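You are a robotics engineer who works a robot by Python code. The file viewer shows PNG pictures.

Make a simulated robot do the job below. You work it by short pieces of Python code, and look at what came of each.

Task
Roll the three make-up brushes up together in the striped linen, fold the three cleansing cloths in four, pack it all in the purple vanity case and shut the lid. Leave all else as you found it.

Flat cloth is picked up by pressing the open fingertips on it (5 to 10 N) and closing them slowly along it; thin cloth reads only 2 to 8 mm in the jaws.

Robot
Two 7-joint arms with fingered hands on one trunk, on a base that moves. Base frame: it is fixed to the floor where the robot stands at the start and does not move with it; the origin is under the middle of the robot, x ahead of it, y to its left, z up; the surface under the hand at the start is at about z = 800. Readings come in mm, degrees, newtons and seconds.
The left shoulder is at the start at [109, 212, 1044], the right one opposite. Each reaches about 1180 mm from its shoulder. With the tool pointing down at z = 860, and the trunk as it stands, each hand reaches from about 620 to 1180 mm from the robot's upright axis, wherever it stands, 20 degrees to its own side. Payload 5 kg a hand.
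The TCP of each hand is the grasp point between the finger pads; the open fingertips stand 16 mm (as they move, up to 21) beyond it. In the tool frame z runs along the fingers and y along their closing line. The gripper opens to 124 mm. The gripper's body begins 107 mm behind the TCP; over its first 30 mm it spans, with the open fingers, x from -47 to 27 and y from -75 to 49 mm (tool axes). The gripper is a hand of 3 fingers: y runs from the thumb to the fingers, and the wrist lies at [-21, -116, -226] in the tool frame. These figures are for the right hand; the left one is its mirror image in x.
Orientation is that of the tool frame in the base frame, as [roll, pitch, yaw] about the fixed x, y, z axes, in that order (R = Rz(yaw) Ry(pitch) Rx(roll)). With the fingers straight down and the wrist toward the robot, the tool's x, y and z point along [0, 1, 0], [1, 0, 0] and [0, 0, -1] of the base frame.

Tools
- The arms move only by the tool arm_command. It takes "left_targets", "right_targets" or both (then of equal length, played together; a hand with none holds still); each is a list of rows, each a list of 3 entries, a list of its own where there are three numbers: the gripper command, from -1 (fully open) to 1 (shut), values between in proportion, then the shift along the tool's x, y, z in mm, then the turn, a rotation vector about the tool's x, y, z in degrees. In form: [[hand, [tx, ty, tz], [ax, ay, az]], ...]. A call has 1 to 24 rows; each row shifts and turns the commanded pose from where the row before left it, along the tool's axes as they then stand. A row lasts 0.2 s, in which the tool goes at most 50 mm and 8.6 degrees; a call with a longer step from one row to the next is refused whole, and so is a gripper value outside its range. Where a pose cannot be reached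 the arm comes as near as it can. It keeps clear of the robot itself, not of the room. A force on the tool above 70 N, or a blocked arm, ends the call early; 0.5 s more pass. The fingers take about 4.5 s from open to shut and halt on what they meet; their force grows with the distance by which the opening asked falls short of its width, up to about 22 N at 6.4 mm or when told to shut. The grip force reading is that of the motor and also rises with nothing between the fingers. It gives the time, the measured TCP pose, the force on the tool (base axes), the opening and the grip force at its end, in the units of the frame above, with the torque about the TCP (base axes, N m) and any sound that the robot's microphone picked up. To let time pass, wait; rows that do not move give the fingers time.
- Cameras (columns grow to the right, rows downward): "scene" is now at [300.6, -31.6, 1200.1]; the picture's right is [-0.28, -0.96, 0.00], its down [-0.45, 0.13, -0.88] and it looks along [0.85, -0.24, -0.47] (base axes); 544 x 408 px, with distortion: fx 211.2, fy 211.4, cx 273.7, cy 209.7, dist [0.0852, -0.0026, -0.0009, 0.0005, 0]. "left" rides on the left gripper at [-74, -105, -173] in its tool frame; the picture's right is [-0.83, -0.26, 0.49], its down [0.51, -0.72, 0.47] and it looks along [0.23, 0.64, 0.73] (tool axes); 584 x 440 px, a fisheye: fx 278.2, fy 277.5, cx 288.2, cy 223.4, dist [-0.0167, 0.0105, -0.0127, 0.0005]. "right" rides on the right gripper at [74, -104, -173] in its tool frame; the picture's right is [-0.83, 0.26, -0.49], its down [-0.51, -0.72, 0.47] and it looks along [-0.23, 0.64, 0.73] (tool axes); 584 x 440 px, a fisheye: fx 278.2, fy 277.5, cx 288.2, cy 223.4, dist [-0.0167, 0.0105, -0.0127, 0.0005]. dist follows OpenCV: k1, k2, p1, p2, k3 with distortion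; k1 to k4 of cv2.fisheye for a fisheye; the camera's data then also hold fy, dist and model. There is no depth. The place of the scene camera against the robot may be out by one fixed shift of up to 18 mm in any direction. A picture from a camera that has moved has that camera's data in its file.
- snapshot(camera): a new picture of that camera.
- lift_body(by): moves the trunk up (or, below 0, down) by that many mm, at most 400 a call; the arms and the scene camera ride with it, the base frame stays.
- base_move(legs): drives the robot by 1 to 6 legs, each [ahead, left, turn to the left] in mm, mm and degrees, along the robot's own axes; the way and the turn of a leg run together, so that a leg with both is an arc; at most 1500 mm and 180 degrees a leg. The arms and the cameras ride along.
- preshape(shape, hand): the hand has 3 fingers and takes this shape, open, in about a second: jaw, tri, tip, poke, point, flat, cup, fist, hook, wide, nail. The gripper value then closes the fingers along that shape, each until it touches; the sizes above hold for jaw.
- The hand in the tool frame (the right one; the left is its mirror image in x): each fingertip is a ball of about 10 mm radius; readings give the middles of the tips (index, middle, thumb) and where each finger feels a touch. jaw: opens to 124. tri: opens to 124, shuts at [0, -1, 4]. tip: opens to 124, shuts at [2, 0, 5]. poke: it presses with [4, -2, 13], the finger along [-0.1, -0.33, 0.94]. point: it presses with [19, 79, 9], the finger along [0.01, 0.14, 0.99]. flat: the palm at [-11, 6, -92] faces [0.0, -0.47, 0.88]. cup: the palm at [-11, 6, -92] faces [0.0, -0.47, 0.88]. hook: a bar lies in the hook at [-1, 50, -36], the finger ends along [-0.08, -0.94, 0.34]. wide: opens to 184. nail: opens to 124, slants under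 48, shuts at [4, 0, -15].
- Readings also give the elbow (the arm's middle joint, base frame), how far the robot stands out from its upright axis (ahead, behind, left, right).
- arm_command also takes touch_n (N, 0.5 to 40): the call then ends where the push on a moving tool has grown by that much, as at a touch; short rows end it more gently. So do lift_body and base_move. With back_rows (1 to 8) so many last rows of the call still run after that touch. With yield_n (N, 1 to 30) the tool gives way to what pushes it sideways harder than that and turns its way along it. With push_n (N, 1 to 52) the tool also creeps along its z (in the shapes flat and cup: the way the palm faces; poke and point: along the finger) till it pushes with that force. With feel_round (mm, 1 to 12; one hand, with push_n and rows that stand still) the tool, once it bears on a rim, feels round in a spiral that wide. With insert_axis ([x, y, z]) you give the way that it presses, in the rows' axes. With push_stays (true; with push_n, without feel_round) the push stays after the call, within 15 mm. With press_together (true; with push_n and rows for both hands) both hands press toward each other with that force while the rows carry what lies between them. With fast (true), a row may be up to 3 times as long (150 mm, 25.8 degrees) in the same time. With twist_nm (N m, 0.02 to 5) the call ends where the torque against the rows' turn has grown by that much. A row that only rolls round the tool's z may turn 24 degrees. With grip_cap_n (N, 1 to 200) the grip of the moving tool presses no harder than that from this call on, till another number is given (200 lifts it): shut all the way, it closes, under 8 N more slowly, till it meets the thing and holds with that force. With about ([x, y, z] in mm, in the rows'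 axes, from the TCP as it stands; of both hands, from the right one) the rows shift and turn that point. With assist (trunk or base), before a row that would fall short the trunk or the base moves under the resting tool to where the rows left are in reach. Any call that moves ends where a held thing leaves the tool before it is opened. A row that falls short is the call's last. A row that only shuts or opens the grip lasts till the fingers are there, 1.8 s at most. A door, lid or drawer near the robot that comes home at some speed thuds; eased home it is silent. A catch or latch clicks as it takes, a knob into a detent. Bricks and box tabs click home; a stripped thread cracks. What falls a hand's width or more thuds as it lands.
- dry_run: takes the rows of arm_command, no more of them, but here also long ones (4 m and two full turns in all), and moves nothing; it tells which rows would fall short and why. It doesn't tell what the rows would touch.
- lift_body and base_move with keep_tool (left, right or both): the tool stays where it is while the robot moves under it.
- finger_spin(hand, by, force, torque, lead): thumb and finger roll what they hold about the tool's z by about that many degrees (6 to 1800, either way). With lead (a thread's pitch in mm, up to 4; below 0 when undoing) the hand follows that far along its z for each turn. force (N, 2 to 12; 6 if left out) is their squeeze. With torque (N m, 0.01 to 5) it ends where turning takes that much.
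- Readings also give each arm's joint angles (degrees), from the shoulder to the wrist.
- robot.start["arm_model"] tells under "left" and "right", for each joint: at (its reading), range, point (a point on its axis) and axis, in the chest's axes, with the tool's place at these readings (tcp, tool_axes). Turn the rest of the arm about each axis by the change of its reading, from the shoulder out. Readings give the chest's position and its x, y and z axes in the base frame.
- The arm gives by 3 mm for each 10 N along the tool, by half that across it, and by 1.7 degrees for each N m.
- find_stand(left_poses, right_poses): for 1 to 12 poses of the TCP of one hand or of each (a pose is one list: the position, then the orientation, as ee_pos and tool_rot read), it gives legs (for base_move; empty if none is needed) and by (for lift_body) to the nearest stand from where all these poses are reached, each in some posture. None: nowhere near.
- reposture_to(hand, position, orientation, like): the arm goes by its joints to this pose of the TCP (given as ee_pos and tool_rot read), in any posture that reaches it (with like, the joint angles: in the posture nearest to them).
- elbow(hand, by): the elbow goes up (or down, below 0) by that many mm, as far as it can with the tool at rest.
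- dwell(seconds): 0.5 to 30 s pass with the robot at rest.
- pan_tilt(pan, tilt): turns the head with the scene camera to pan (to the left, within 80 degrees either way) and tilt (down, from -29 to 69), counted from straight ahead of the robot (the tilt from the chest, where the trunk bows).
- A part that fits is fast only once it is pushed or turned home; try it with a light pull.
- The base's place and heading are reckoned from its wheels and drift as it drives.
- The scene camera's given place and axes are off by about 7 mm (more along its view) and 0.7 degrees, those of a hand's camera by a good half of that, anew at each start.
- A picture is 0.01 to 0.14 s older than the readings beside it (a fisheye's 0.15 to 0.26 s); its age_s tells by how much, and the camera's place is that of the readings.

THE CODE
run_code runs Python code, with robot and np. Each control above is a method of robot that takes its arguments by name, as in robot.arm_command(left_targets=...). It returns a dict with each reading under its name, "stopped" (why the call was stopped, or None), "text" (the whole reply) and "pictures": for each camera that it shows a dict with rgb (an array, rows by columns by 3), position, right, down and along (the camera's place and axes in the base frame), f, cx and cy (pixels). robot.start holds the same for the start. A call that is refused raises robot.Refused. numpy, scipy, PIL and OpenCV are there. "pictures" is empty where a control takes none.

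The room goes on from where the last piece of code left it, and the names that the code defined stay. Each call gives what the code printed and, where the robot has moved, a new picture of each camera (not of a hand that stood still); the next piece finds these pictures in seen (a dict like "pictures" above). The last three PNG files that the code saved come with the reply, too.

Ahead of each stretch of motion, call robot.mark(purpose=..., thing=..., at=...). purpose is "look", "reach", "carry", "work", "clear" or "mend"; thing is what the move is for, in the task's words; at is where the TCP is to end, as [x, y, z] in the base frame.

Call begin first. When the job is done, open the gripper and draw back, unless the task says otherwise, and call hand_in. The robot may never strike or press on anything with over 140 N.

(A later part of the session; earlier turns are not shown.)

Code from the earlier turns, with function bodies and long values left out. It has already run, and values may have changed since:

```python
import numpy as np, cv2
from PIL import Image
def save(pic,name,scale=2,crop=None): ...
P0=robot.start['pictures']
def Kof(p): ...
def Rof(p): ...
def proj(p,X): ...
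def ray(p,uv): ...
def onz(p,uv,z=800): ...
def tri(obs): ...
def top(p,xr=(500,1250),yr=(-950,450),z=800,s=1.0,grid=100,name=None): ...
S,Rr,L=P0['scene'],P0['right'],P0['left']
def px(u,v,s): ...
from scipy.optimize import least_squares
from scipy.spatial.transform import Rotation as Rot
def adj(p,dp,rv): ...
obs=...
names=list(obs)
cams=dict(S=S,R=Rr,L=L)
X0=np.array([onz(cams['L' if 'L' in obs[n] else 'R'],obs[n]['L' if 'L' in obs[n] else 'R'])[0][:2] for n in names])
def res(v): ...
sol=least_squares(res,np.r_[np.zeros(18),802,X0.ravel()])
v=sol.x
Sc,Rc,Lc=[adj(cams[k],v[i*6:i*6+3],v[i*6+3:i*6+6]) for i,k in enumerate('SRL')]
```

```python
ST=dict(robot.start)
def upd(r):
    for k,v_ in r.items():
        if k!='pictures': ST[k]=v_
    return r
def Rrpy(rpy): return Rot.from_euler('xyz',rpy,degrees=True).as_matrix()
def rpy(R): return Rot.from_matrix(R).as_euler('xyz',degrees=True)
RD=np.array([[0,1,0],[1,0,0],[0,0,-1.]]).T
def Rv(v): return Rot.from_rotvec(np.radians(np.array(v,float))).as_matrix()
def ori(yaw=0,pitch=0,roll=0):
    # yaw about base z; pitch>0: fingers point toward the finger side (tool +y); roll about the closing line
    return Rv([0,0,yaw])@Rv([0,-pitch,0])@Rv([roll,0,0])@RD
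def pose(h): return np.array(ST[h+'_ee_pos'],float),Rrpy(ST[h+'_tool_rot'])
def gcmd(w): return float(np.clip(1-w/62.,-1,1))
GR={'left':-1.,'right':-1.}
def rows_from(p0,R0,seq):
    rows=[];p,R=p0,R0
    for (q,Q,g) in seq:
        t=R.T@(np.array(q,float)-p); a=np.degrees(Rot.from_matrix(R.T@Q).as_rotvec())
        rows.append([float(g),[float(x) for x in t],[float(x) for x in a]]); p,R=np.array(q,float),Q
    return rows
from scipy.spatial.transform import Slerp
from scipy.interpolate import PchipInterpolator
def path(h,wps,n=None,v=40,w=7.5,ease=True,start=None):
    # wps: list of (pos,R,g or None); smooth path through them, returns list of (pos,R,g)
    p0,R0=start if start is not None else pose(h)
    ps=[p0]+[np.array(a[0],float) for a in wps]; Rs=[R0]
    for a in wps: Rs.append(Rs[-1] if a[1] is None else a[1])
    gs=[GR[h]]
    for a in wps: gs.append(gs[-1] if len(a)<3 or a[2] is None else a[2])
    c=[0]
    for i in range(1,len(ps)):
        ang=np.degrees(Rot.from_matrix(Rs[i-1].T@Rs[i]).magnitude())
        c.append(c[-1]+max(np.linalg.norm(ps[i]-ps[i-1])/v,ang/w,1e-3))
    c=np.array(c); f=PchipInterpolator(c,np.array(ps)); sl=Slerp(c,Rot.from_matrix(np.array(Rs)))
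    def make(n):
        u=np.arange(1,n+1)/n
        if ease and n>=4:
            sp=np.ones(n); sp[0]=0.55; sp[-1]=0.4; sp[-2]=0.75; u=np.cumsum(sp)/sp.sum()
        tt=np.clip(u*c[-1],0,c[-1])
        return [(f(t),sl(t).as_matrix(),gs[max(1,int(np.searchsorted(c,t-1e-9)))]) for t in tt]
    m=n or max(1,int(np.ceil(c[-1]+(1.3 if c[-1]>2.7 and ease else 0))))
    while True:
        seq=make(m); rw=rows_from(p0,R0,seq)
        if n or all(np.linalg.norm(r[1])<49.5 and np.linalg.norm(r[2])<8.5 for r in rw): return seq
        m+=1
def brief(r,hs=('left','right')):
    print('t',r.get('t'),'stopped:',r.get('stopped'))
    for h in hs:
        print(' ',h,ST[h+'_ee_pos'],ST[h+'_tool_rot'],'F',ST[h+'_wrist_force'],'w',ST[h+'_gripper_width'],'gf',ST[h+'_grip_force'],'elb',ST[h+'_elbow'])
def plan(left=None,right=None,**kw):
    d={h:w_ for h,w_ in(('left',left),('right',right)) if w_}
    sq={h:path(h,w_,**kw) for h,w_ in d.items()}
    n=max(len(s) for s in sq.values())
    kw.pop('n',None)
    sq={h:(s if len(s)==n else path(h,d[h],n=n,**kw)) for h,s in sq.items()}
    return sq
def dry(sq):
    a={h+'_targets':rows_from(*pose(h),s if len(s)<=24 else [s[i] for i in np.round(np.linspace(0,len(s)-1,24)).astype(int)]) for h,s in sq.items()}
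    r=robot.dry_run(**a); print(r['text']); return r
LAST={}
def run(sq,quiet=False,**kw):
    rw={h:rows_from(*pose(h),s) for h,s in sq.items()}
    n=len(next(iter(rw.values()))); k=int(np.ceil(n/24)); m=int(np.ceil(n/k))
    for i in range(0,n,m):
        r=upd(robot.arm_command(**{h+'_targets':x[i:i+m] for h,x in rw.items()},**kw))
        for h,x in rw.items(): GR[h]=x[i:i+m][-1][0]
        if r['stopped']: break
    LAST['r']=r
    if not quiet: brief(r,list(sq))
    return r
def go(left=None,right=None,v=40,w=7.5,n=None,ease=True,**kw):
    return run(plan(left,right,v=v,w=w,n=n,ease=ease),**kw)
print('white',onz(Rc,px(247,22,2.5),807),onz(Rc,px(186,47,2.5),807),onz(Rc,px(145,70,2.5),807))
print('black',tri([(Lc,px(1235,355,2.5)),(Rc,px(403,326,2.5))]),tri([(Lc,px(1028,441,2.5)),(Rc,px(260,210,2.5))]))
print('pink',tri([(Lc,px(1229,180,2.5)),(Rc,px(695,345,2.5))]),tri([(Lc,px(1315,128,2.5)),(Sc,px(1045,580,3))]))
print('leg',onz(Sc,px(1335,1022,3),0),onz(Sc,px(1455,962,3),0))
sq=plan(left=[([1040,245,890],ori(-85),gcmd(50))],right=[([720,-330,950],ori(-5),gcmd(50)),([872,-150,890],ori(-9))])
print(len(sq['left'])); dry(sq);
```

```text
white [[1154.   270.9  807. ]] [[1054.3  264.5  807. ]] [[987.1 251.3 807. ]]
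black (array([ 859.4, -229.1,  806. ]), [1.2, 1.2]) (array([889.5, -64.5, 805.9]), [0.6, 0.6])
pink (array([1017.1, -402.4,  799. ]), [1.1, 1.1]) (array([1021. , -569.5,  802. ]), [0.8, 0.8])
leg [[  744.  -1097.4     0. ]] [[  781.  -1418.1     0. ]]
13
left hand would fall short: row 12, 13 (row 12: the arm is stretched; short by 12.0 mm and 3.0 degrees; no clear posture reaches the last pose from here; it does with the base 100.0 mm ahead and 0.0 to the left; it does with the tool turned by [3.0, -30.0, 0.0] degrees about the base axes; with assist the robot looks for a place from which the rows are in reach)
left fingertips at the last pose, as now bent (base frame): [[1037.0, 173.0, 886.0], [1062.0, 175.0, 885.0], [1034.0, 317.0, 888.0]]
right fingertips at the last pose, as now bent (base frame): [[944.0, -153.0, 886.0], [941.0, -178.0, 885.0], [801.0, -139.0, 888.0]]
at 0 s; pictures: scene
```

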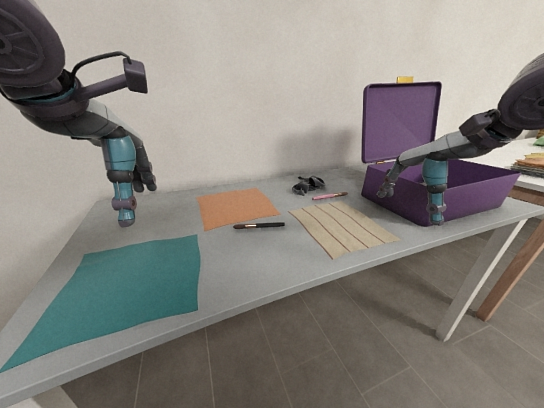

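```python
AM=robot.start['arm_model']
def fk(h,q,full=False):
    m=AM[h]; R=np.eye(3); t=np.zeros(3); pts=[]
    for i in range(7):
        a=np.array(m['axis'][i]);a=a/np.linalg.norm(a); p=np.array(m['point'][i])
        pts.append(R@p+t)
        Ri=Rv(a*(q[i]-m['at'][i])); t=R@(p-Ri@p)+t; R=R@Ri
    out=(R@np.array(m['tcp'])+t, R@np.array(m['tool_axes']).T)
    return out+(np.array(pts),) if full else out
def chest(): return np.array(ST['chest position'],float),np.array(ST['chest axes'],float).T
def chest_for(x,y,hd,dz=0):
    cp=np.array(robot.start['chest position'])-[3,-0.8,0]; cR=np.array(robot.start['chest axes']).T
    Z=Rv([0,0,hd]); return Z@cp+[x,y,dz],Z@cR
def ik(h,p,R,ch=None,q0=None,margin=3):
    cp,cR=ch or chest(); pt=cR.T@(np.array(p,float)-cp); Rt=cR.T@R
    rg=np.array(AM[h]['range']); q0=np.clip(np.array(ST[h+'_joint angles'] if q0 is None else q0,float),rg[:,0]+margin+.01,rg[:,1]-margin-.01)
    def f(q):
        a,B=fk(h,q); return np.r_[a-pt,3*np.degrees(Rot.from_matrix(B.T@Rt).as_rotvec()),0.01*(q-q0)]
    s=least_squares(f,q0,bounds=(rg[:,0]+margin,rg[:,1]-margin))
    e=f(s.x); pts=fk(h,s.x,True)[2]@cR.T+cp
    return s.x,np.linalg.norm(e[:3]),np.linalg.norm(e[3:6])/3,pts
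for st in [(3,0,0),(100,0,0),(130,0,0),(120,-50,5)]:
    ch=chest_for(*st)
    print(st)
    for h,p,R in [('left',[1070,262,815],ori(-85)),('right',[874,-150,815],ori(-10)),('right',[1019,-480,815],ori(1)),('right',[760,-415,815],ori(5))]:
        q,e,a,pts=ik(h,p,R,ch); print('  ',h,p,q,round(e,1),round(a,1),pts[3])
for st in [(3,-470,5),(40,-470,5),(80,-470,5)]:
    ch=chest_for(*st); print(st)
    for h,p,R in [('left',[690,-320,815],ori(5)),('right',[705,-510,815],ori(5)),('left',[760,-410,815],ori(5)),('left',[940,-300,815],ori(5)),('right',[1019,-480,815],ori(1)),('right',[1130,-440,830],ori(1))]:
        q,e,a,pts=ik(h,p,R,ch); print('  ',h,p,q,round(e,1),round(a,1),pts[3])
print(robot.find_stand(left_poses=[[1070,262,815]+list(rpy(ori(-85)))],right_poses=[[874,-150,815]+list(rpy(ori(-10)))])['text'])
```

```text
(3, 0, 0)
   left [1070, 262, 815] [125.2  13.  -48.4   8.9  85.4 -83.3 -91. ] 20.1 9.9 [ 581.3  293.8 1042.9]
   right [874, -150, 815] [-27.6 144.   55.9  99.4  67.3 -57.8  82.9] 0.0 0.0 [ 486.  -468.2 1190.9]
   right [1019, -480, 815] [-28.2 143.   32.4  55.7 132.2 -32.4  -0.2] 0.0 0.0 [ 481.6 -483.4 1173.7]
   right [760, -415, 815] [  7.  134.2   4.2 110.   84.  -17.4  50.5] 0.0 0.0 [ 313.1 -552.1 1312.3]
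(100, 0, 0)
   left [1070, 262, 815] [115.7  25.4 -49.1  38.9  91.  -93.1 -74.5] 0.0 0.0 [643.9 392.8 970.5]
   right [874, -150, 815] [-15.5 144.   43.2 115.3  65.  -54.7  97. ] 0.0 0.0 [ 544.8 -472.3 1260.3]
   right [1019, -480, 815] [-13.8 136.7  20.7  78.8 119.3 -24.2  14.7] 0.0 0.0 [ 507.5 -530.  1237. ]
   right [760, -415, 815] [ 21.8 119.5  -1.4 123.5  70.8 -30.1  54. ] 0.0 0.0 [ 306.5 -627.9 1259. ]
(130, 0, 0)
   left [1070, 262, 815] [111.9  30.4 -48.7  50.8  92.8 -92.5 -68.6] 0.0 0.0 [651.3 431.1 946.8]
   right [874, -150, 815] [-12.6 144.   40.7 119.8  63.7 -54.7 100.9] 0.0 0.0 [ 563.7 -473.3 1275.7]
   right [1019, -480, 815] [ -9.4 135.6  16.7  84.6 115.4 -22.1  19.1] 0.0 0.0 [ 516.7 -538.6 1253.3]
   right [760, -415, 815] [ 28.9 116.2  -6.6 127.3  68.9 -33.1  53.5] 0.0 0.0 [ 304.5 -642.1 1243. ]
(120, -50, 5)
   left [1070, 262, 815] [117.1  21.5 -49.5  35.   90.7 -94.9 -78.6] 0.0 0.0 [642.9 359.3 978.8]
   right [874, -150, 815] [-11.8 144.   39.5 120.1  64.5 -56.7 104.6] 0.0 0.0 [ 589.9 -484.5 1280. ]
   right [1019, -480, 815] [ -4.3 135.5   9.5  89.1 110.  -19.8  28.8] 0.0 0.0 [ 531.4 -558.  1274.4]
   right [760, -415, 815] [ 35.8 113.7 -11.8 131.   64.4 -38.5  59.9] 0.0 0.0 [ 324.9 -686.6 1227.9]
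(3, -470, 5)
   left [690, -320, 815] [115.   45.7 -75.3 125.4  49.3 -90.6  74.9] 0.0 0.0 [412.3  98.1 970.5]
   right [705, -510, 815] [-13.6 144.   44.4 126.   60.4 -54.4  99.3] 0.0 0.0 [ 479.7 -902.  1272.3]
   left [760, -410, 815] [117.4  32.  -77.6 112.3  47.7 -90.9  75.4] 0.0 0.0 [486.7   9.9 971.3]
   left [940, -300, 815] [119.   30.8 -76.   83.6  51.9 -74.9  52.9] 0.0 0.0 [493.7   2.1 983.3]
   right [1019, -480, 815] [-53.8 144.   90.   82.5  55.4 -54.9  60.9] 29.3 11.8 [ 554.8 -886.7 1029.6]
   right [1130, -440, 830] [-55.6 144.   90.   76.4  49.5 -36.9  63.5] 89.9 26.5 [ 554.2 -886.7 1016.8]
(40, -470, 5)
   left [690, -320, 815] [114.5  47.3 -75.2 130.7  49.3 -92.7  77.8] 0.0 0.0 [438.8 107.5 970. ]
   right [705, -510, 815] [-11.6 144.   43.5 131.1  58.8 -56.  103.8] 0.0 0.0 [ 509.  -903.  1282.8]
   left [760, -410, 815] [116.9  33.4 -77.5 117.8  47.6 -93.6  78.5] 0.0 0.0 [516.7  19.7 968.8]
   left [940, -300, 815] [118.2  34.  -75.8  90.8  51.3 -77.2  56.4] 0.0 0.0 [515.5  24.4 980.1]
   right [1019, -480, 815] [-53.1 144.   90.   86.   55.9 -60.7  62.5] 18.8 8.0 [ 592.  -886.7 1034.1]
   right [1130, -440, 830] [-54.9 144.   90.   79.   51.3 -41.6  63.3] 71.5 23.3 [ 591.5 -886.7 1021.6]
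(80, -470, 5)
   left [690, -320, 815] [114.1  48.8 -75.1 136.3  49.4 -95.2  81. ] 0.0 0.0 [468.8 115.9 969.4]
   right [705, -510, 815] [-10.2 144.   43.2 136.5  57.4 -58.3 108.4] 0.0 0.0 [ 542.8 -903.7 1290.9]
   left [760, -410, 815] [116.4  34.6 -77.5 123.6  47.7 -96.5  81.9] 0.0 0.0 [550.4  28.  966.3]
   left [940, -300, 815] [117.5  37.2 -75.7  98.2  50.7 -79.6  59.8] 0.0 0.0 [539.2  45.5 977.3]
   right [1019, -480, 815] [-52.6 144.   90.   90.   56.  -66.9  64.8] 9.4 4.2 [ 632.1 -886.7 1038.3]
   right [1130, -440, 830] [-54.1 144.   90.   82.1  52.8 -47.1  63.6] 54.6 19.5 [ 631.8 -886.7 1027.2]
legs: [[225.0, 75.0, 0.0]]
by: -100.0
at 0 s; pictures: scene
```

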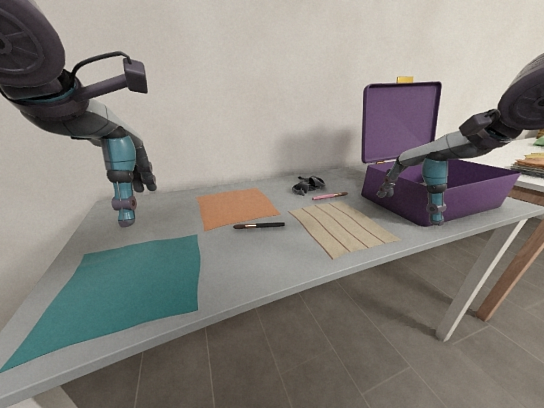

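```python
robot.mark(purpose="reach",thing="white and black make-up brushes",at=[1065,262,900])
r=upd(robot.base_move(legs=[[120,0,0]])); print(r['text'])
sq=plan(left=[([1060,258,900],ori(-85),gcmd(50))],right=[([830,-300,940],ori(-5),gcmd(50)),([872,-150,890],ori(-10))])
print(len(sq['left'])); dry(sq);
```

```text
t: 1.9
left_ee_pos: [844.7, 118.4, 1002.3]
left_tool_rot: [-179.7, 0.0, 90.3]
left_wrist_force: [-0.1, 0.1, 0.0]
left_ft_torque: [-0.01, -0.01, 0.0]
left_gripper_width: 123.8
left_grip_force: 0.1
left_shape: jaw
left_fingertips: [[-9.3, 70.8, 4.1], [16.4, 71.8, 4.6], [0.1, -72.0, 1.7]]
left_joint angles: [128.9, 44.6, -66.4, 117.1, 66.3, -98.3, 65.6]
left_elbow: [589.1, 525.1, 1062.1]
right_ee_pos: [773.8, -456.3, 946.8]
right_tool_rot: [-179.6, 0.0, 89.8]
right_wrist_force: [-0.3, 0.0, -0.3]
right_ft_torque: [0.01, -0.07, 0.01]
right_gripper_width: 123.8
right_grip_force: 0.1
right_shape: jaw
right_fingertips: [[8.8, 70.8, 3.6], [-16.7, 72.0, 4.8], [0.4, -71.5, 1.9]]
right_joint angles: [36.9, 132.0, -9.8, 119.8, 102.6, -29.1, 34.2]
right_elbow: [269.1, -571.0, 1359.0]
trunk travel left (down, up): [-233.0, 330.0]
robot x, y, heading: [116.8, 0.7, -0.2]
stands out: [820.0, 300.0, 610.0, 660.0]
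chest position: [209.6, 0.3, 1056.7]
chest axes: [[0.7857, 0.0006, -0.6186], [-0.0007, 1.0, 0.0], [0.6186, 0.0005, 0.7857]]
head pan, tilt: [-16.1, 27.8]
13
every row is in reach
left fingertips at the last pose, as now bent (base frame): [[1058.0, 186.0, 895.0], [1083.0, 187.0, 894.0], [1054.0, 329.0, 897.0]]
right fingertips at the last pose, as now bent (base frame): [[944.0, -153.0, 885.0], [941.0, -178.0, 884.0], [802.0, -138.0, 887.0]]
at 2 s; pictures: scene, right, left
```

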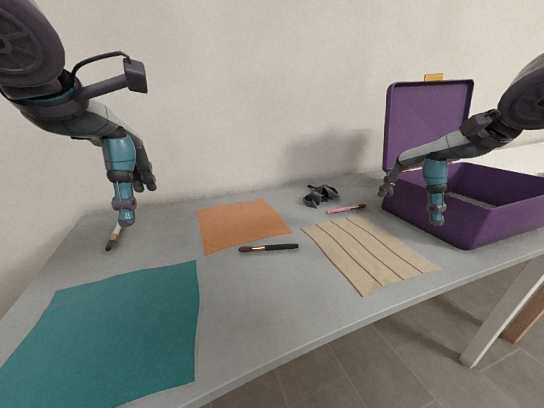

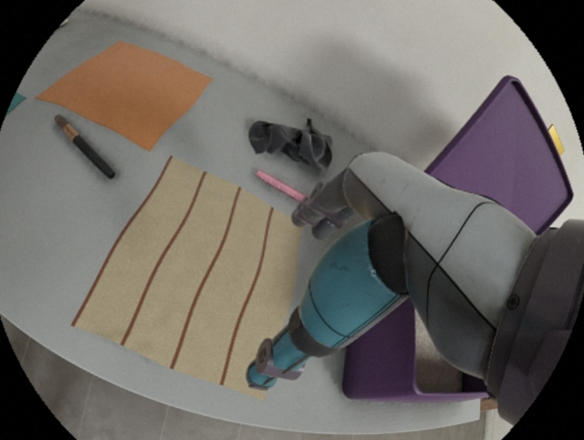

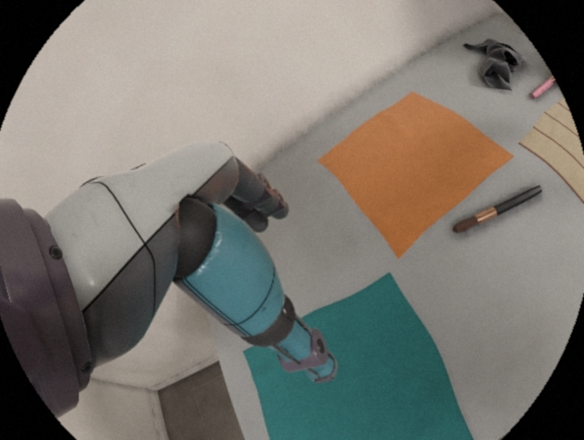

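```python
P1=dict(seen)
def corrS(p):
    # scene camera correction found at the start, carried with the head's yaw
    y=np.degrees(np.arctan2(p['along'][1],p['along'][0])-np.arctan2(S['along'][1],S['along'][0]))
    Z=Rv([0,0,y]); return adj(p,Z@SC[:3],Z@SC[3:6])
SC=v[:6].copy()
print('white head',onz(corrS(seen['scene']),(107,249),805),onz(corrS(seen['scene']),(115,233),807))
robot.mark(purpose="reach",thing="white and black make-up brushes",at=[1060,258,900])
r=run(sq); print(r['left_fingertips'],r['right_fingertips'])
```

```text
white head [[994.6 266.7 805. ]] [[1069.7  270.9  807. ]]
t 5.1 stopped: None
  left [1060.5, 257.2, 899.0] [179.8, 0.2, 5.0] F [0.0, 0.4, 0.0] w 50.2 gf 0.2 elb [647.9, 438.8, 1015.9]
  right [872.5, -149.6, 889.5] [-179.8, -0.1, 80.1] F [0.3, 0.5, -0.4] w 49.8 gf 0.0 elb [535.0, -506.9, 1262.9]
[[-7.6, 35.1, 5.5], [15.6, 35.2, 4.5], [0.2, -36.4, 3.7]] [[8.7, 33.8, 5.0], [-14.4, 34.7, 5.6], [0.3, -36.3, 3.8]]
at 5 s; pictures: scene, right, left
```

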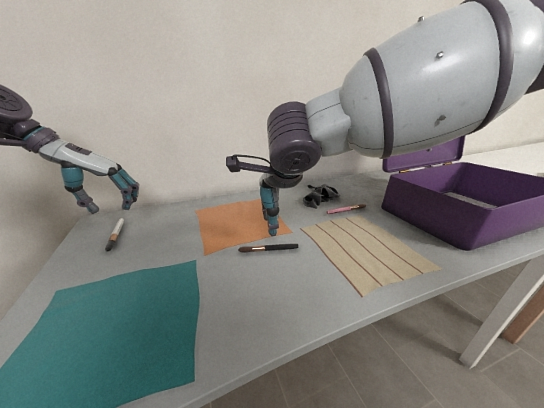

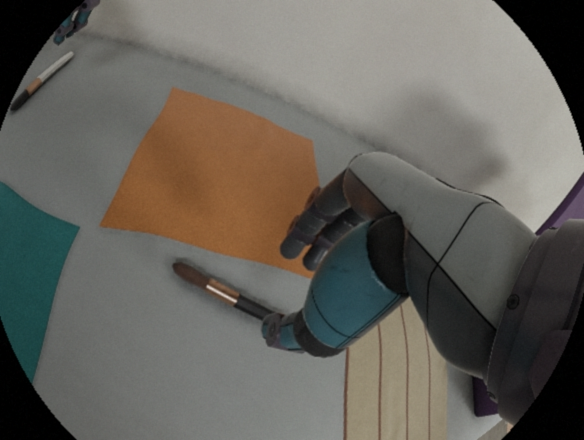

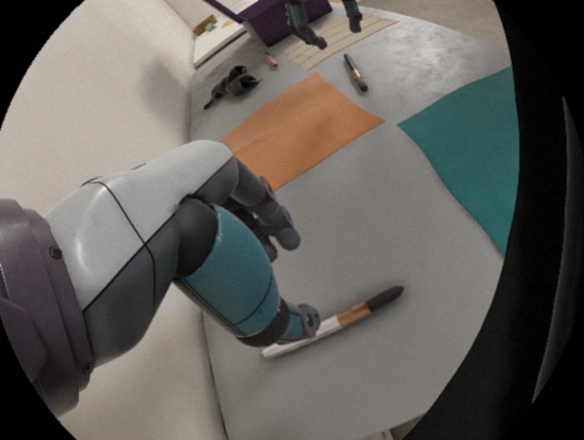

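```python
P2=dict(seen)
top(seen['left'],(960,1200),(150,380),z=807,s=4,grid=20,name='l.png')
top(seen['right'],(780,980),(-270,-20),z=808,s=4,grid=20,name='r.png')
print('white head',tri([(seen['left'],(404,289)),(seen['right'],(12,110))]),'end',tri([(seen['left'],(263,353)),(seen['right'],(73,53))]))
print('black head',tri([(seen['left'],(365,91)),(seen['right'],(173,266)),(P1['left'],(453,230)),(P1['right'],(56,117))]))
```

```text
white head (array([985.7, 264.3, 793.7]), [4.4, 4.4]) end (array([1158.5,  277.5,  793.7]), [1.5, 1.5])
black head (array([887.8, -63.9, 801.5]), [2.1, 1.7, 5.0, 1.7])
at 5 s; pictures: l.png, r.png
```

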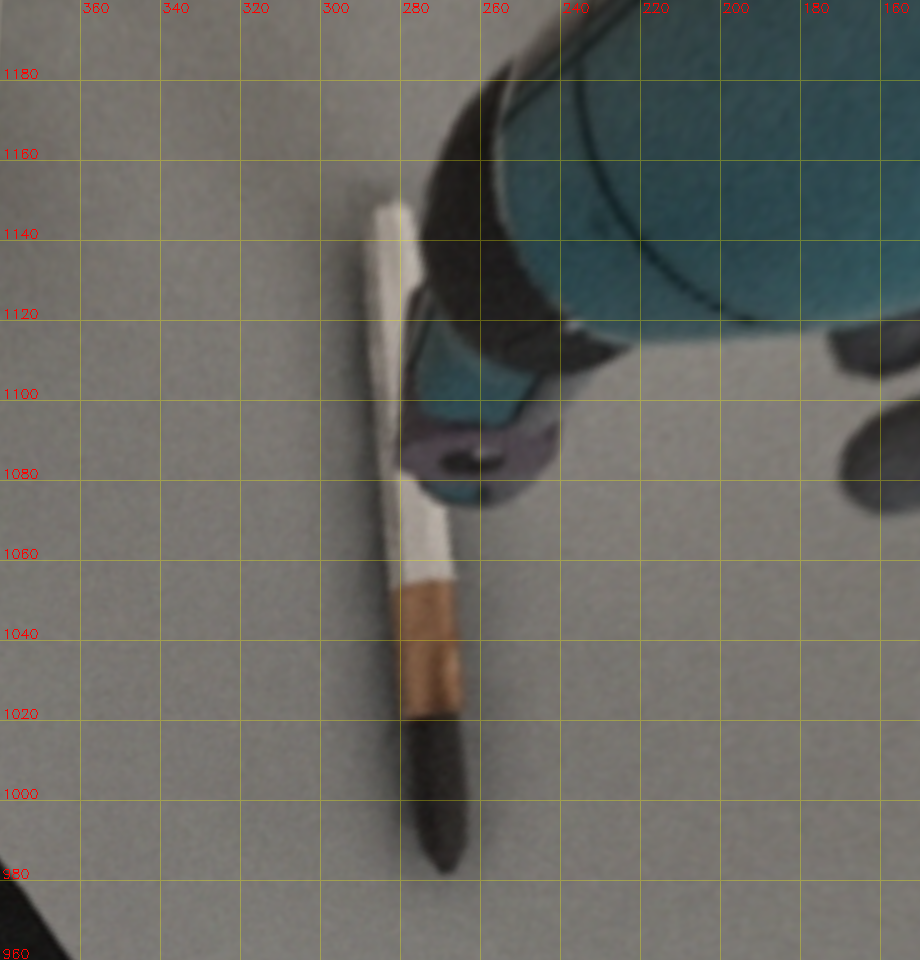

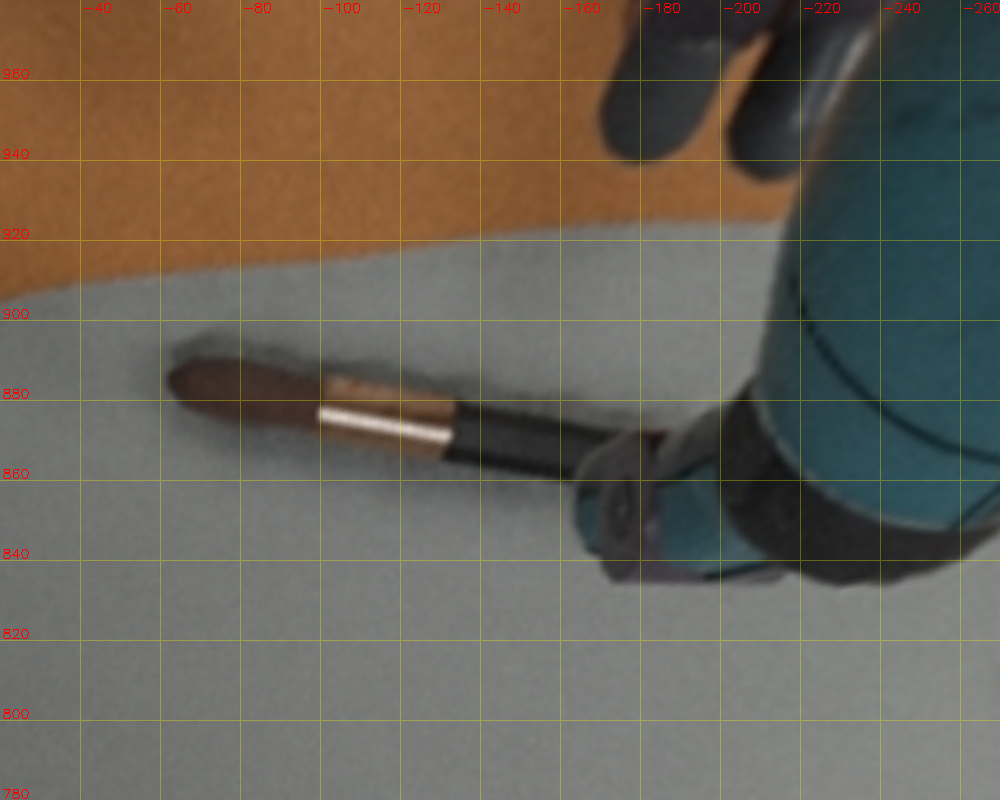

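```python
robot.mark(purpose="reach",thing="white and black make-up brushes",at=[1067,273,813])
go(left=[([1067,273,850],ori(-85.4),gcmd(40)),([1067,273,826],None)],right=[([872,-145,850],ori(-10),gcmd(40)),([872,-145,826],None)],v=25)
def touch(hs,d=25,tn=2.0,step=3,dirv=(0,0,-1),**kw):
    if isinstance(hs,str): hs=[hs]
    n=int(np.ceil(d/step)); sq={}
    for h in hs:
        p,R=pose(h); sq[h]=[(p+np.array(dirv,float)*d*(i+1)/n,R,GR[h]) for i in range(n)]
    return run(sq,touch_n=tn,**kw)
r=touch(['left','right'],d=24); print(r['text'])
```

```text
t 6.6 stopped: None
  left [1067.2, 273.8, 826.3] [-179.6, 0.0, 4.5] F [-0.2, 0.0, 0.0] w 40.7 gf 0.1 elb [645.0, 438.1, 984.0]
  right [872.5, -145.2, 825.8] [179.6, 0.0, 80.1] F [0.1, 0.2, -0.3] w 40.4 gf 0.1 elb [560.9, -507.0, 1219.9]
t 8.3 stopped: stopped in row 6 (right hand): the force on the tool changed by as much as was asked; the commanded pose now lies on the row's line, as far along as the tool got
  left [1067.0, 274.2, 812.6] [-179.6, 0.0, 4.5] F [0.1, 0.1, -0.2] w 40.8 gf 0.1 elb [643.1, 437.9, 976.1]
  right [872.7, -144.8, 813.4] [179.7, 0.0, 80.1] F [0.3, -0.1, -0.2] w 40.6 gf 0.0 elb [565.0, -506.0, 1215.0]
t: 8.3
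left_ee_pos: [1067.0, 274.2, 812.6]
left_tool_rot: [-179.6, 0.0, 4.5]
left_wrist_force: [0.1, 0.1, -0.2]
left_ft_torque: [-0.02, 0.02, -0.01]
left_gripper_width: 40.8
left_grip_force: 0.1
left_shape: jaw
left_fingertips: [[-7.4, 28.8, 5.4], [15.9, 28.8, 4.6], [0.0, -30.3, 3.2]]
left_joint angles: [116.6, 31.9, -60.1, 47.3, 101.5, -89.2, -71.9]
left_elbow: [643.1, 437.9, 976.1]
right_ee_pos: [872.7, -144.8, 813.4]
right_tool_rot: [179.7, 0.0, 80.1]
right_wrist_force: [0.3, -0.1, -0.2]
right_ft_torque: [0.03, -0.01, 0.02]
right_gripper_width: 40.6
right_grip_force: 0.0
right_shape: jaw
right_fingertips: [[8.0, 29.8, 5.0], [-15.2, 30.2, 5.2], [0.2, -30.8, 2.6]]
right_touch: [-, -, [4.3, -35.0, 16.3]]
right_joint angles: [-21.7, 138.7, 52.2, 118.7, 61.3, -63.0, 95.9]
right_elbow: [565.0, -506.0, 1215.0]
left joints allow a turn about the tool's z of: [30.0, -220.0]
right joints allow a turn about the tool's z of: [60.0, -170.0]
trunk travel left (down, up): [-233.0, 330.0]
robot x, y, heading: [117.0, 0.8, -0.2]
stands out: [1010.0, 300.0, 540.0, 600.0]
chest position: [210.4, 0.2, 1056.5]
chest axes: [[0.7853, 0.0006, -0.6192], [-0.0008, 1.0, 0.0], [0.6192, 0.0005, 0.7853]]
head pan, tilt: [-16.1, 27.8]
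stopped in row 6 (right hand): the force on the tool changed by as much as was asked; the commanded pose now lies on the row's line, as far along as the tool got
at 8 s; pictures: scene, right, left
```

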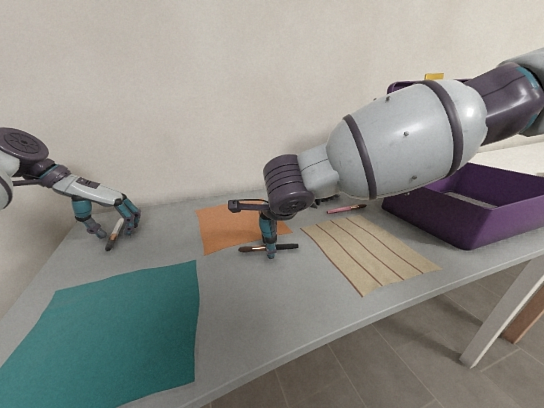

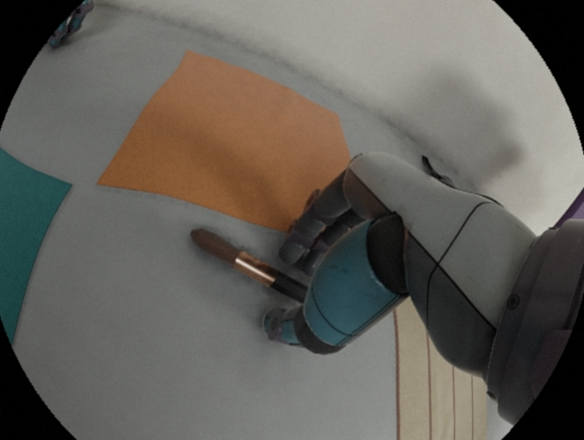

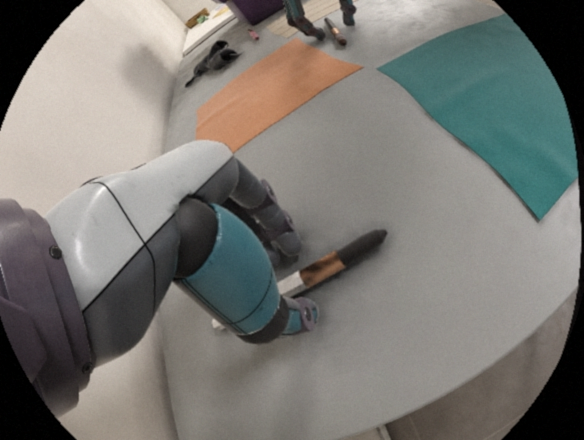

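```python
r=touch('left',d=10,step=2,tn=1.5); print(r.get('left_touch'))
def grip(n=6,**w_):
    kw={k:w_.pop(k) for k in list(w_) if k not in('left','right')}
    return run({h:[(*pose(h),gcmd(x))]*n for h,x in w_.items()},**kw)
robot.mark(purpose="reach",thing="white and black make-up brushes",at=list(pose('left')[0]))
r=grip(n=2,left=0,right=0,grip_cap_n=8)
for h in('left','right'): print(r[h+'_fingertips'],r.get(h+'_touch'))
```

```text
t 9.4 stopped: stopped in row 3 (left hand): the force on the tool changed by as much as was asked; the commanded pose now lies on the row's line, as far along as the tool got
  left [1067.0, 274.0, 811.3] [-179.7, 0.0, 4.5] F [-0.2, 0.2, 0.5] w 40.8 gf 0.0 elb [643.0, 438.0, 975.1]
[[-12.8, 29.9, 15.8], None, None]
t 11.5 stopped: None
  left [1067.0, 274.2, 811.8] [-179.6, -0.1, 4.5] F [-0.1, 0.2, 1.0] w 9.9 gf 8.0 elb [643.0, 438.0, 975.1]
  right [872.4, -145.0, 813.5] [179.6, 0.0, 80.1] F [0.1, 0.0, -0.2] w 12.3 gf 7.7 elb [565.0, -506.0, 1215.0]
[[-9.4, 11.7, 5.5], [16.1, 12.6, 5.2], [-0.1, -19.0, 5.0]] [[-8.2, 4.7, 5.1], [16.1, 5.6, 6.2], [0.2, -10.8, 6.6]]
[[8.8, 13.2, 5.5], [-14.6, 13.4, 4.1], [0.4, -18.7, 3.0]] [[9.6, 4.6, 5.1], [-16.2, 5.9, 4.8], [0.8, -11.2, 5.6]]
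at 12 s; pictures: scene, right, left
```

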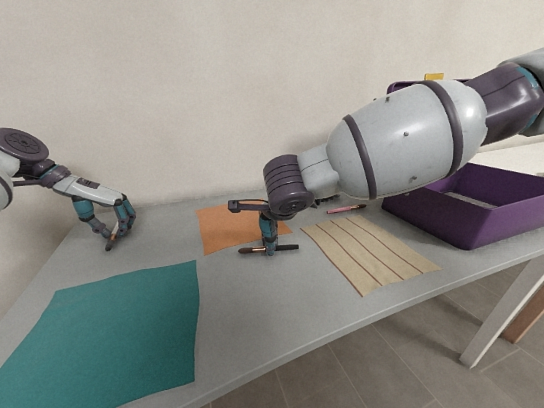

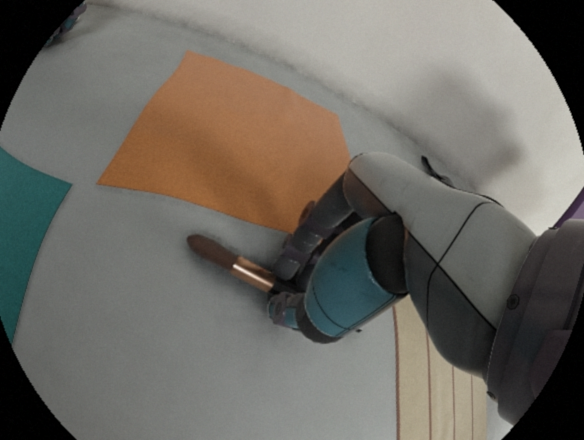

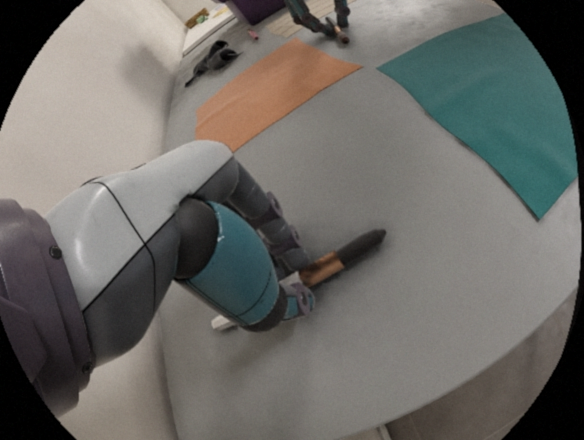

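```python
for st in [(40,-300,5),(60,-330,5),(60,-380,5)]:
    ch=chest_for(*st); print(st)
    for h,p,R in [('left',[690,-320,812],ori(-3)),('right',[705,-510,812],ori(13)),('left',[760,-410,815],ori(5)),('right',[760,-410,815],ori(5)),('left',[940,-300,815],ori(-3)),('right',[950,-490,815],ori(13)),('right',[1019,-480,812],ori(1)),('right',[1130,-440,830],ori(1))]:
        q,e,a,pts=ik(h,p,R,ch); print('  ',h,p,q,round(e,1),round(a,1),pts[3])
sq=plan(left=[([1067,274,840],None),([1000,200,910],ori(-40)),([920,110,930],ori(-5))],right=[([872,-145,840],None),([850,-155,900],ori(0))])
print(len(sq['left'])); dry(sq);
```

```text
(40, -300, 5)
   left [690, -320, 812] [  94.4   18.4  -56.5  123.9   31.4 -112.    62.8] 0.0 0.0 [510.4  77.1 802.3]
   right [705, -510, 812] [-13.5 111.1  45.6 132.6  60.  -54.9  64.9] 0.0 0.0 [ 370.3 -921.8 1145.6]
   left [760, -410, 815] [  99.1    6.1  -60.1  106.8   25.5 -112.    67.4] 0.0 0.0 [550.3 -22.3 826.2]
   right [760, -410, 815] [-18.7 130.8  49.9 125.4  59.4 -58.   86.1] 0.0 0.0 [ 484.2 -818.7 1206.5]
   left [940, -300, 815] [103.7  12.6 -53.9  85.4  33.2 -89.8  44. ] 0.0 0.0 [557.7  34.4 866.7]
   right [950, -490, 815] [-27.9 132.1  54.9  94.2  78.1 -43.   46.2] 0.0 0.0 [ 513.2 -807.  1163.7]
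   right [1019, -480, 812] [-31.8 140.1  56.6  82.4  77.3 -47.   55.6] 0.0 0.0 [ 556.7 -751.5 1157.4]
   right [1130, -440, 830] [-52.1 144.   90.   66.2  64.8 -52.2  42.9] 19.3 7.9 [ 592.1 -716.7 1041.2]
(60, -330, 5)
   left [690, -320, 812] [  94.1   22.7  -56.1  128.4   33.9 -112.    64.2] 0.0 0.0 [517.6  81.  806.5]
   right [705, -510, 812] [-13.6 114.3  45.8 135.8  57.8 -56.4  71.6] 0.0 0.0 [ 408.4 -938.6 1160.1]
   left [760, -410, 815] [ 100.8   11.1  -62.3  112.    30.  -112.    71.3] 0.0 0.0 [569.4 -10.8 839.8]
   right [760, -410, 815] [-19.3 133.8  51.3 127.6  58.7 -60.3  91. ] 0.0 0.0 [ 519.2 -828.8 1213.8]
   left [940, -300, 815] [101.3  15.8 -51.6  90.7  33.2 -91.8  43.3] 0.0 0.0 [563.4  30.6 851.8]
   right [950, -490, 815] [-26.3 133.5  53.5  98.   75.2 -43.6  52.5] 0.0 0.0 [ 536.6 -828.2 1175.1]
   right [1019, -480, 812] [-30.4 141.2  55.6  86.3  75.  -47.9  61.2] 0.0 0.0 [ 578.1 -774.3 1167.6]
   right [1130, -440, 830] [-52.1 144.   90.   70.4  62.8 -54.   47.2] 18.9 7.8 [ 612.1 -746.7 1041.5]
(60, -380, 5)
   left [690, -320, 812] [  89.    26.3  -49.   130.8   33.5 -112.    58. ] 0.0 0.0 [485.2  58.7 783.2]
   right [705, -510, 812] [-15.5 122.4  47.5 135.8  56.4 -57.   80.5] 0.0 0.0 [ 455.7 -948.5 1189. ]
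   left [760, -410, 815] [  98.2   15.8  -58.6  115.7   30.  -112.    67.7] 0.0 0.0 [551.2 -22.6 825.3]
   right [760, -410, 815] [-21.1 140.3  53.9 125.9  59.7 -61.9  95.5] 0.0 0.0 [ 550.2 -833.5 1223. ]
   left [940, -300, 815] [100.3  20.2 -49.7  92.5  35.2 -90.8  40.9] 0.0 0.0 [548.7  15.6 849.4]
   right [950, -490, 815] [-27.  138.2  54.3  97.7  73.8 -44.6  57.7] 0.0 0.0 [ 558.5 -846.5 1182.2]
   right [1019, -480, 812] [-34.1 144.   61.6  85.6  71.9 -52.4  63.8] 0.0 0.0 [ 596.1 -801.6 1150.5]
   right [1130, -440, 830] [-52.9 144.   90.   74.5  59.  -50.9  53.3] 32.0 12.5 [ 612.  -796.7 1036. ]
13
every row is in reach
left fingertips at the last pose, as now bent (base frame): [[931.0, 100.0, 925.0], [933.0, 125.0, 925.0], [901.0, 112.0, 926.0]]
right fingertips at the last pose, as now bent (base frame): [[863.0, -146.0, 895.0], [864.0, -170.0, 896.0], [831.0, -155.0, 897.0]]
at 12 s; pictures: scene
```

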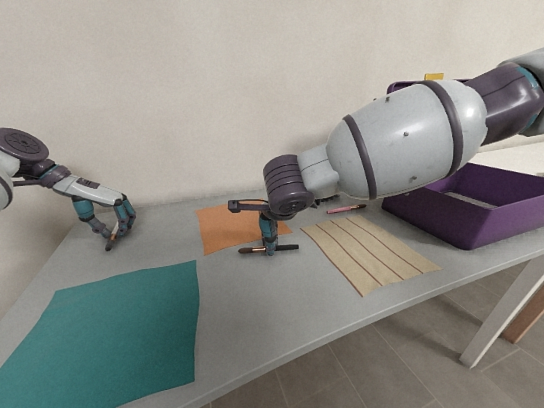

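```python
robot.mark(purpose="carry",thing="white and black make-up brushes",at=[920,110,930])
r=run(sq)
for h in('left','right'): print(r[h+'_joint angles'],r.get(h+'_touch'))
```

```text
t 14.7 stopped: stopped in row 13 (left hand): the held thing left the tool; the commanded pose is now the measured one
  left [920.4, 110.0, 930.4] [179.9, 0.2, 84.9] F [0.1, -0.2, -0.4] w 3.6 gf 0.0 elb [601.0, 508.9, 1017.1]
  right [850.9, -155.1, 899.2] [-180.0, -0.1, 89.8] F [0.0, -0.1, -0.8] w 12.2 gf 8.5 elb [512.0, -540.0, 1246.0]
[121.9, 42.3, -68.1, 108.8, 59.6, -88.1, 56.0] None
[-13.1, 133.3, 53.8, 121.1, 71.1, -60.0, 79.4] [[9.1, 4.6, 4.9], [-16.1, 6.2, 5.0], [-0.3, -11.3, 4.4]]
at 15 s; pictures: scene, right, left
```

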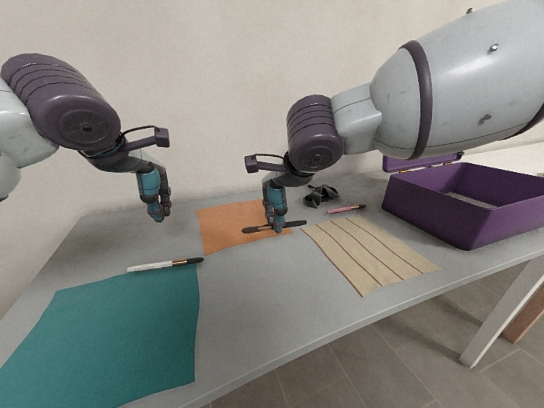

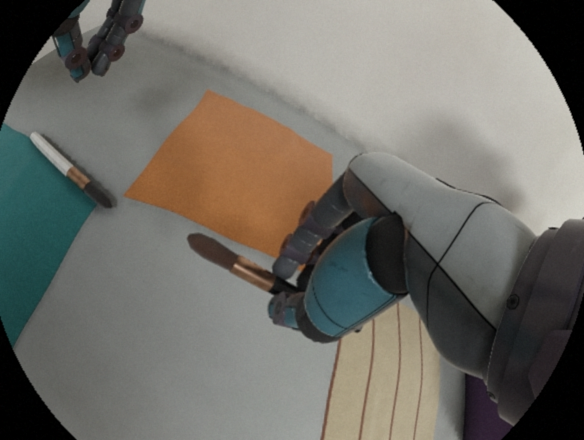

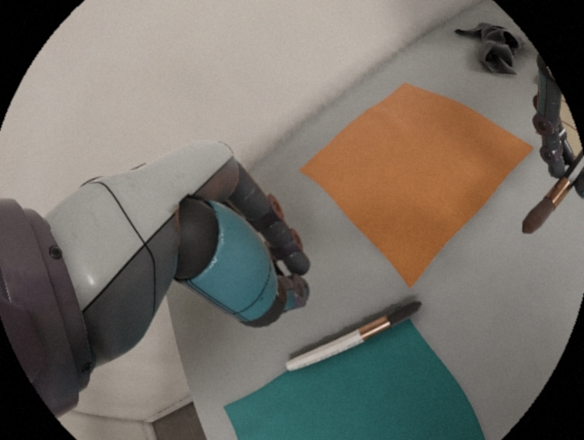

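```python
P3=dict(seen)
ZT=796.5
top(P1['right'],(640,1080),(-620,-240),z=ZT+2,s=2.5,grid=50,name='r.png')
top(seen['left'],(800,960),(0,240),z=ZT+8,s=4,grid=20,name='l.png')
save(seen['right'],'s.png',5,(170,200,380,360))
```

```text
at 15 s; pictures: r.png, l.png, s.png
```

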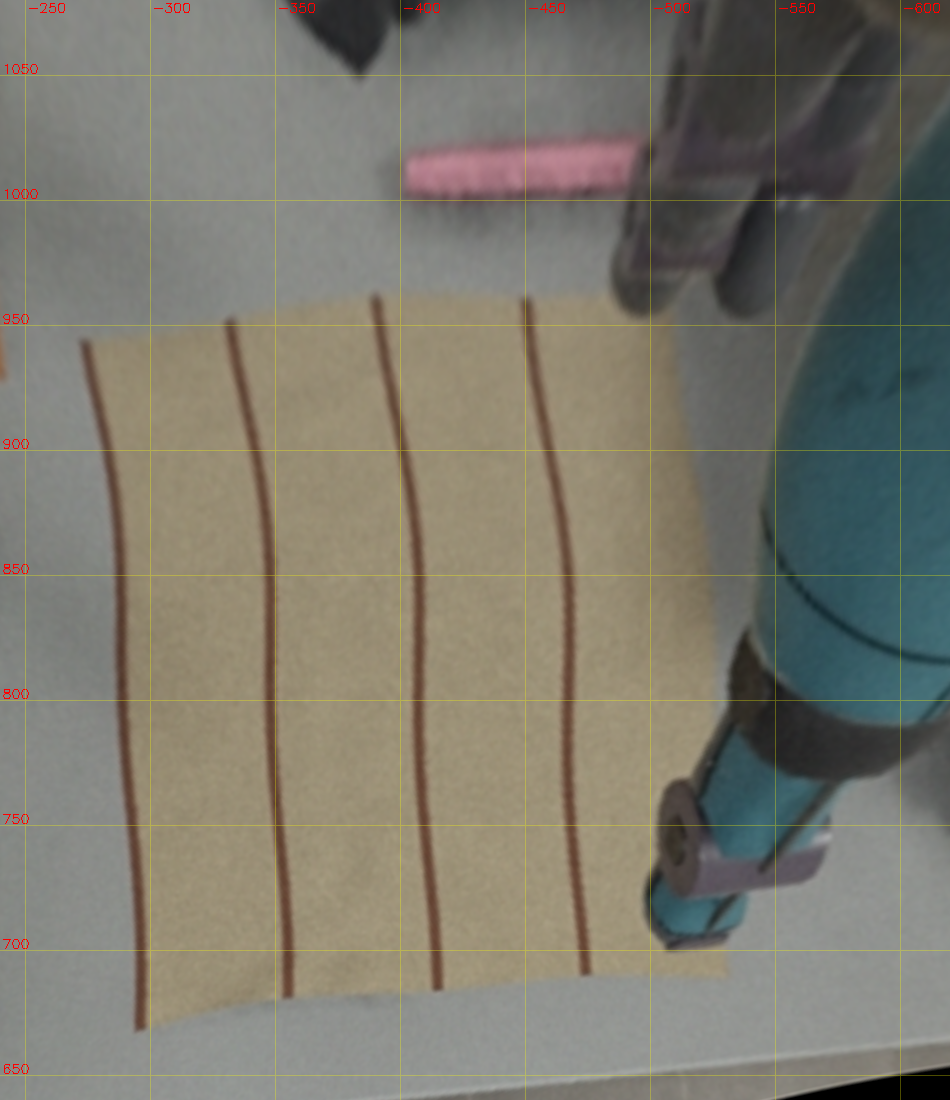

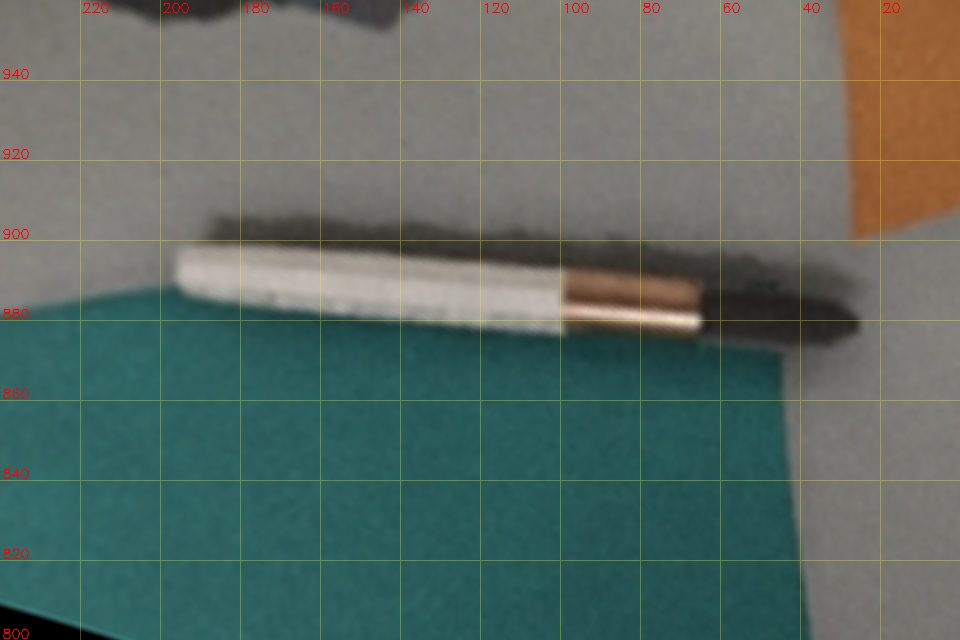

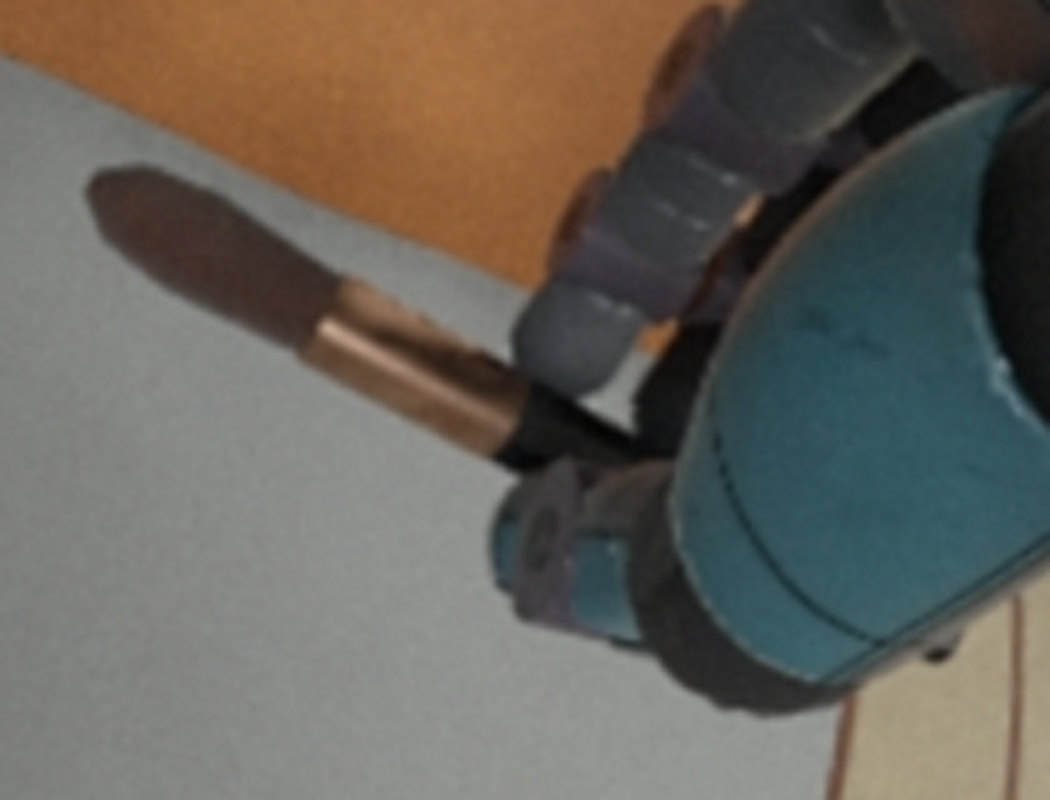

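```python
robot.mark(purpose="carry",thing="black make-up brush",at=[866,-404,817])
sq=plan(right=[([860,-330,865],ori(4)),([866,-404,835],ori(4.5)),([866,-404,817],None)],v=30)
r=run(sq); print(r.get('right_touch'))
```

```text
t 17.5 stopped: None
  right [865.9, -404.3, 816.5] [179.8, 0.1, 94.2] F [0.0, 0.3, -0.4] w 11.7 gf 8.0 elb [380.0, -656.9, 1136.2]
[[9.3, 5.7, 5.1], [-15.2, 5.2, 4.9], [0.8, -11.3, 6.2]]
at 17 s; pictures: scene, right
```

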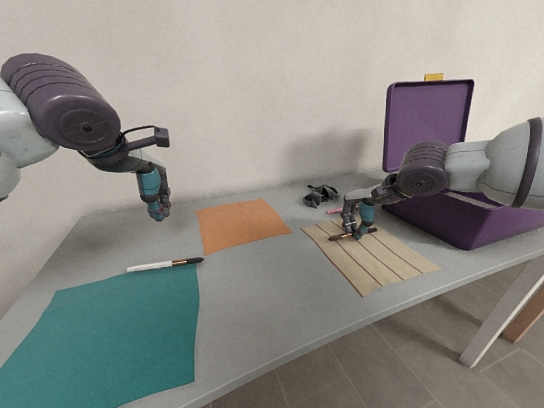

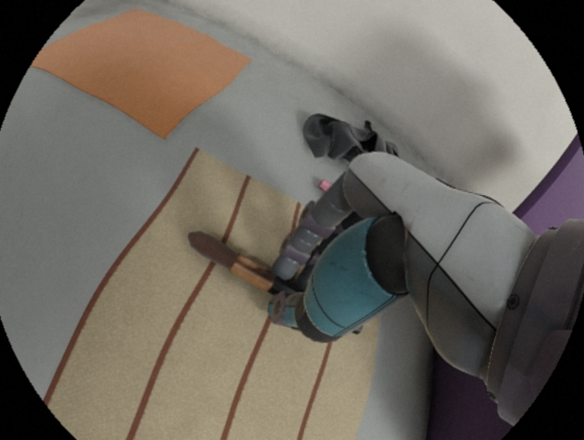

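```python
robot.mark(purpose="clear",thing="black make-up brush",at=[866,-404,850])
grip(n=1,right=30,quiet=True)
robot.mark(purpose="reach",thing="pink make-up brush",at=[1012,-485,860])
go(right=[([868,-404,850],None,gcmd(38)),([950,-450,872],ori(2)),([1012,-485,858],ori(1.5))],v=35)
robot.mark(purpose="mend",thing="white make-up brush",at=[886,110,830])
r=upd(robot.preshape(shape='nail',hand='left')); GR['left']=-1.; print(r['text'])
```

```text
t 20.9 stopped: None
  right [1012.6, -484.5, 857.3] [-179.8, -0.4, 91.7] F [0.1, 0.7, 0.2] w 36.7 gf 0.0 elb [472.9, -605.1, 1166.1]
t: 21.8
left_ee_pos: [920.3, 109.9, 930.4]
left_tool_rot: [179.9, 0.2, 84.9]
left_wrist_force: [-0.2, 0.2, -0.2]
left_ft_torque: [-0.02, -0.04, -0.01]
left_gripper_width: 111.8
left_grip_force: 0.1
left_shape: nail
left_fingertips: [[-0.9, 69.1, 3.6], [12.8, -6.0, -52.7], [-0.8, -65.9, 4.0]]
left_joint angles: [121.9, 42.3, -68.1, 108.8, 59.5, -88.1, 56.1]
left_elbow: [601.0, 508.9, 1017.1]
right_ee_pos: [1012.1, -484.2, 857.6]
right_tool_rot: [-179.9, -0.3, 91.7]
right_wrist_force: [0.0, 0.4, -0.2]
right_ft_torque: [-0.07, -0.01, -0.03]
right_gripper_width: 36.7
right_grip_force: 0.1
right_shape: jaw
right_fingertips: [[8.4, 27.8, 5.2], [-16.5, 28.0, 5.0], [-0.2, -29.7, 4.0]]
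right_joint angles: [-20.5, 121.6, 47.9, 83.3, 94.4, -42.5, 22.5]
right_elbow: [472.9, -605.1, 1166.1]
trunk travel left (down, up): [-234.0, 330.0]
robot x, y, heading: [117.0, 0.7, -0.2]
stands out: [970.0, 300.0, 600.0, 690.0]
chest position: [210.2, 0.1, 1057.3]
chest axes: [[0.7857, 0.0006, -0.6186], [-0.0008, 1.0, 0.0], [0.6186, 0.0005, 0.7857]]
head pan, tilt: [-16.1, 27.8]
at 22 s; pictures: scene, right, left
```

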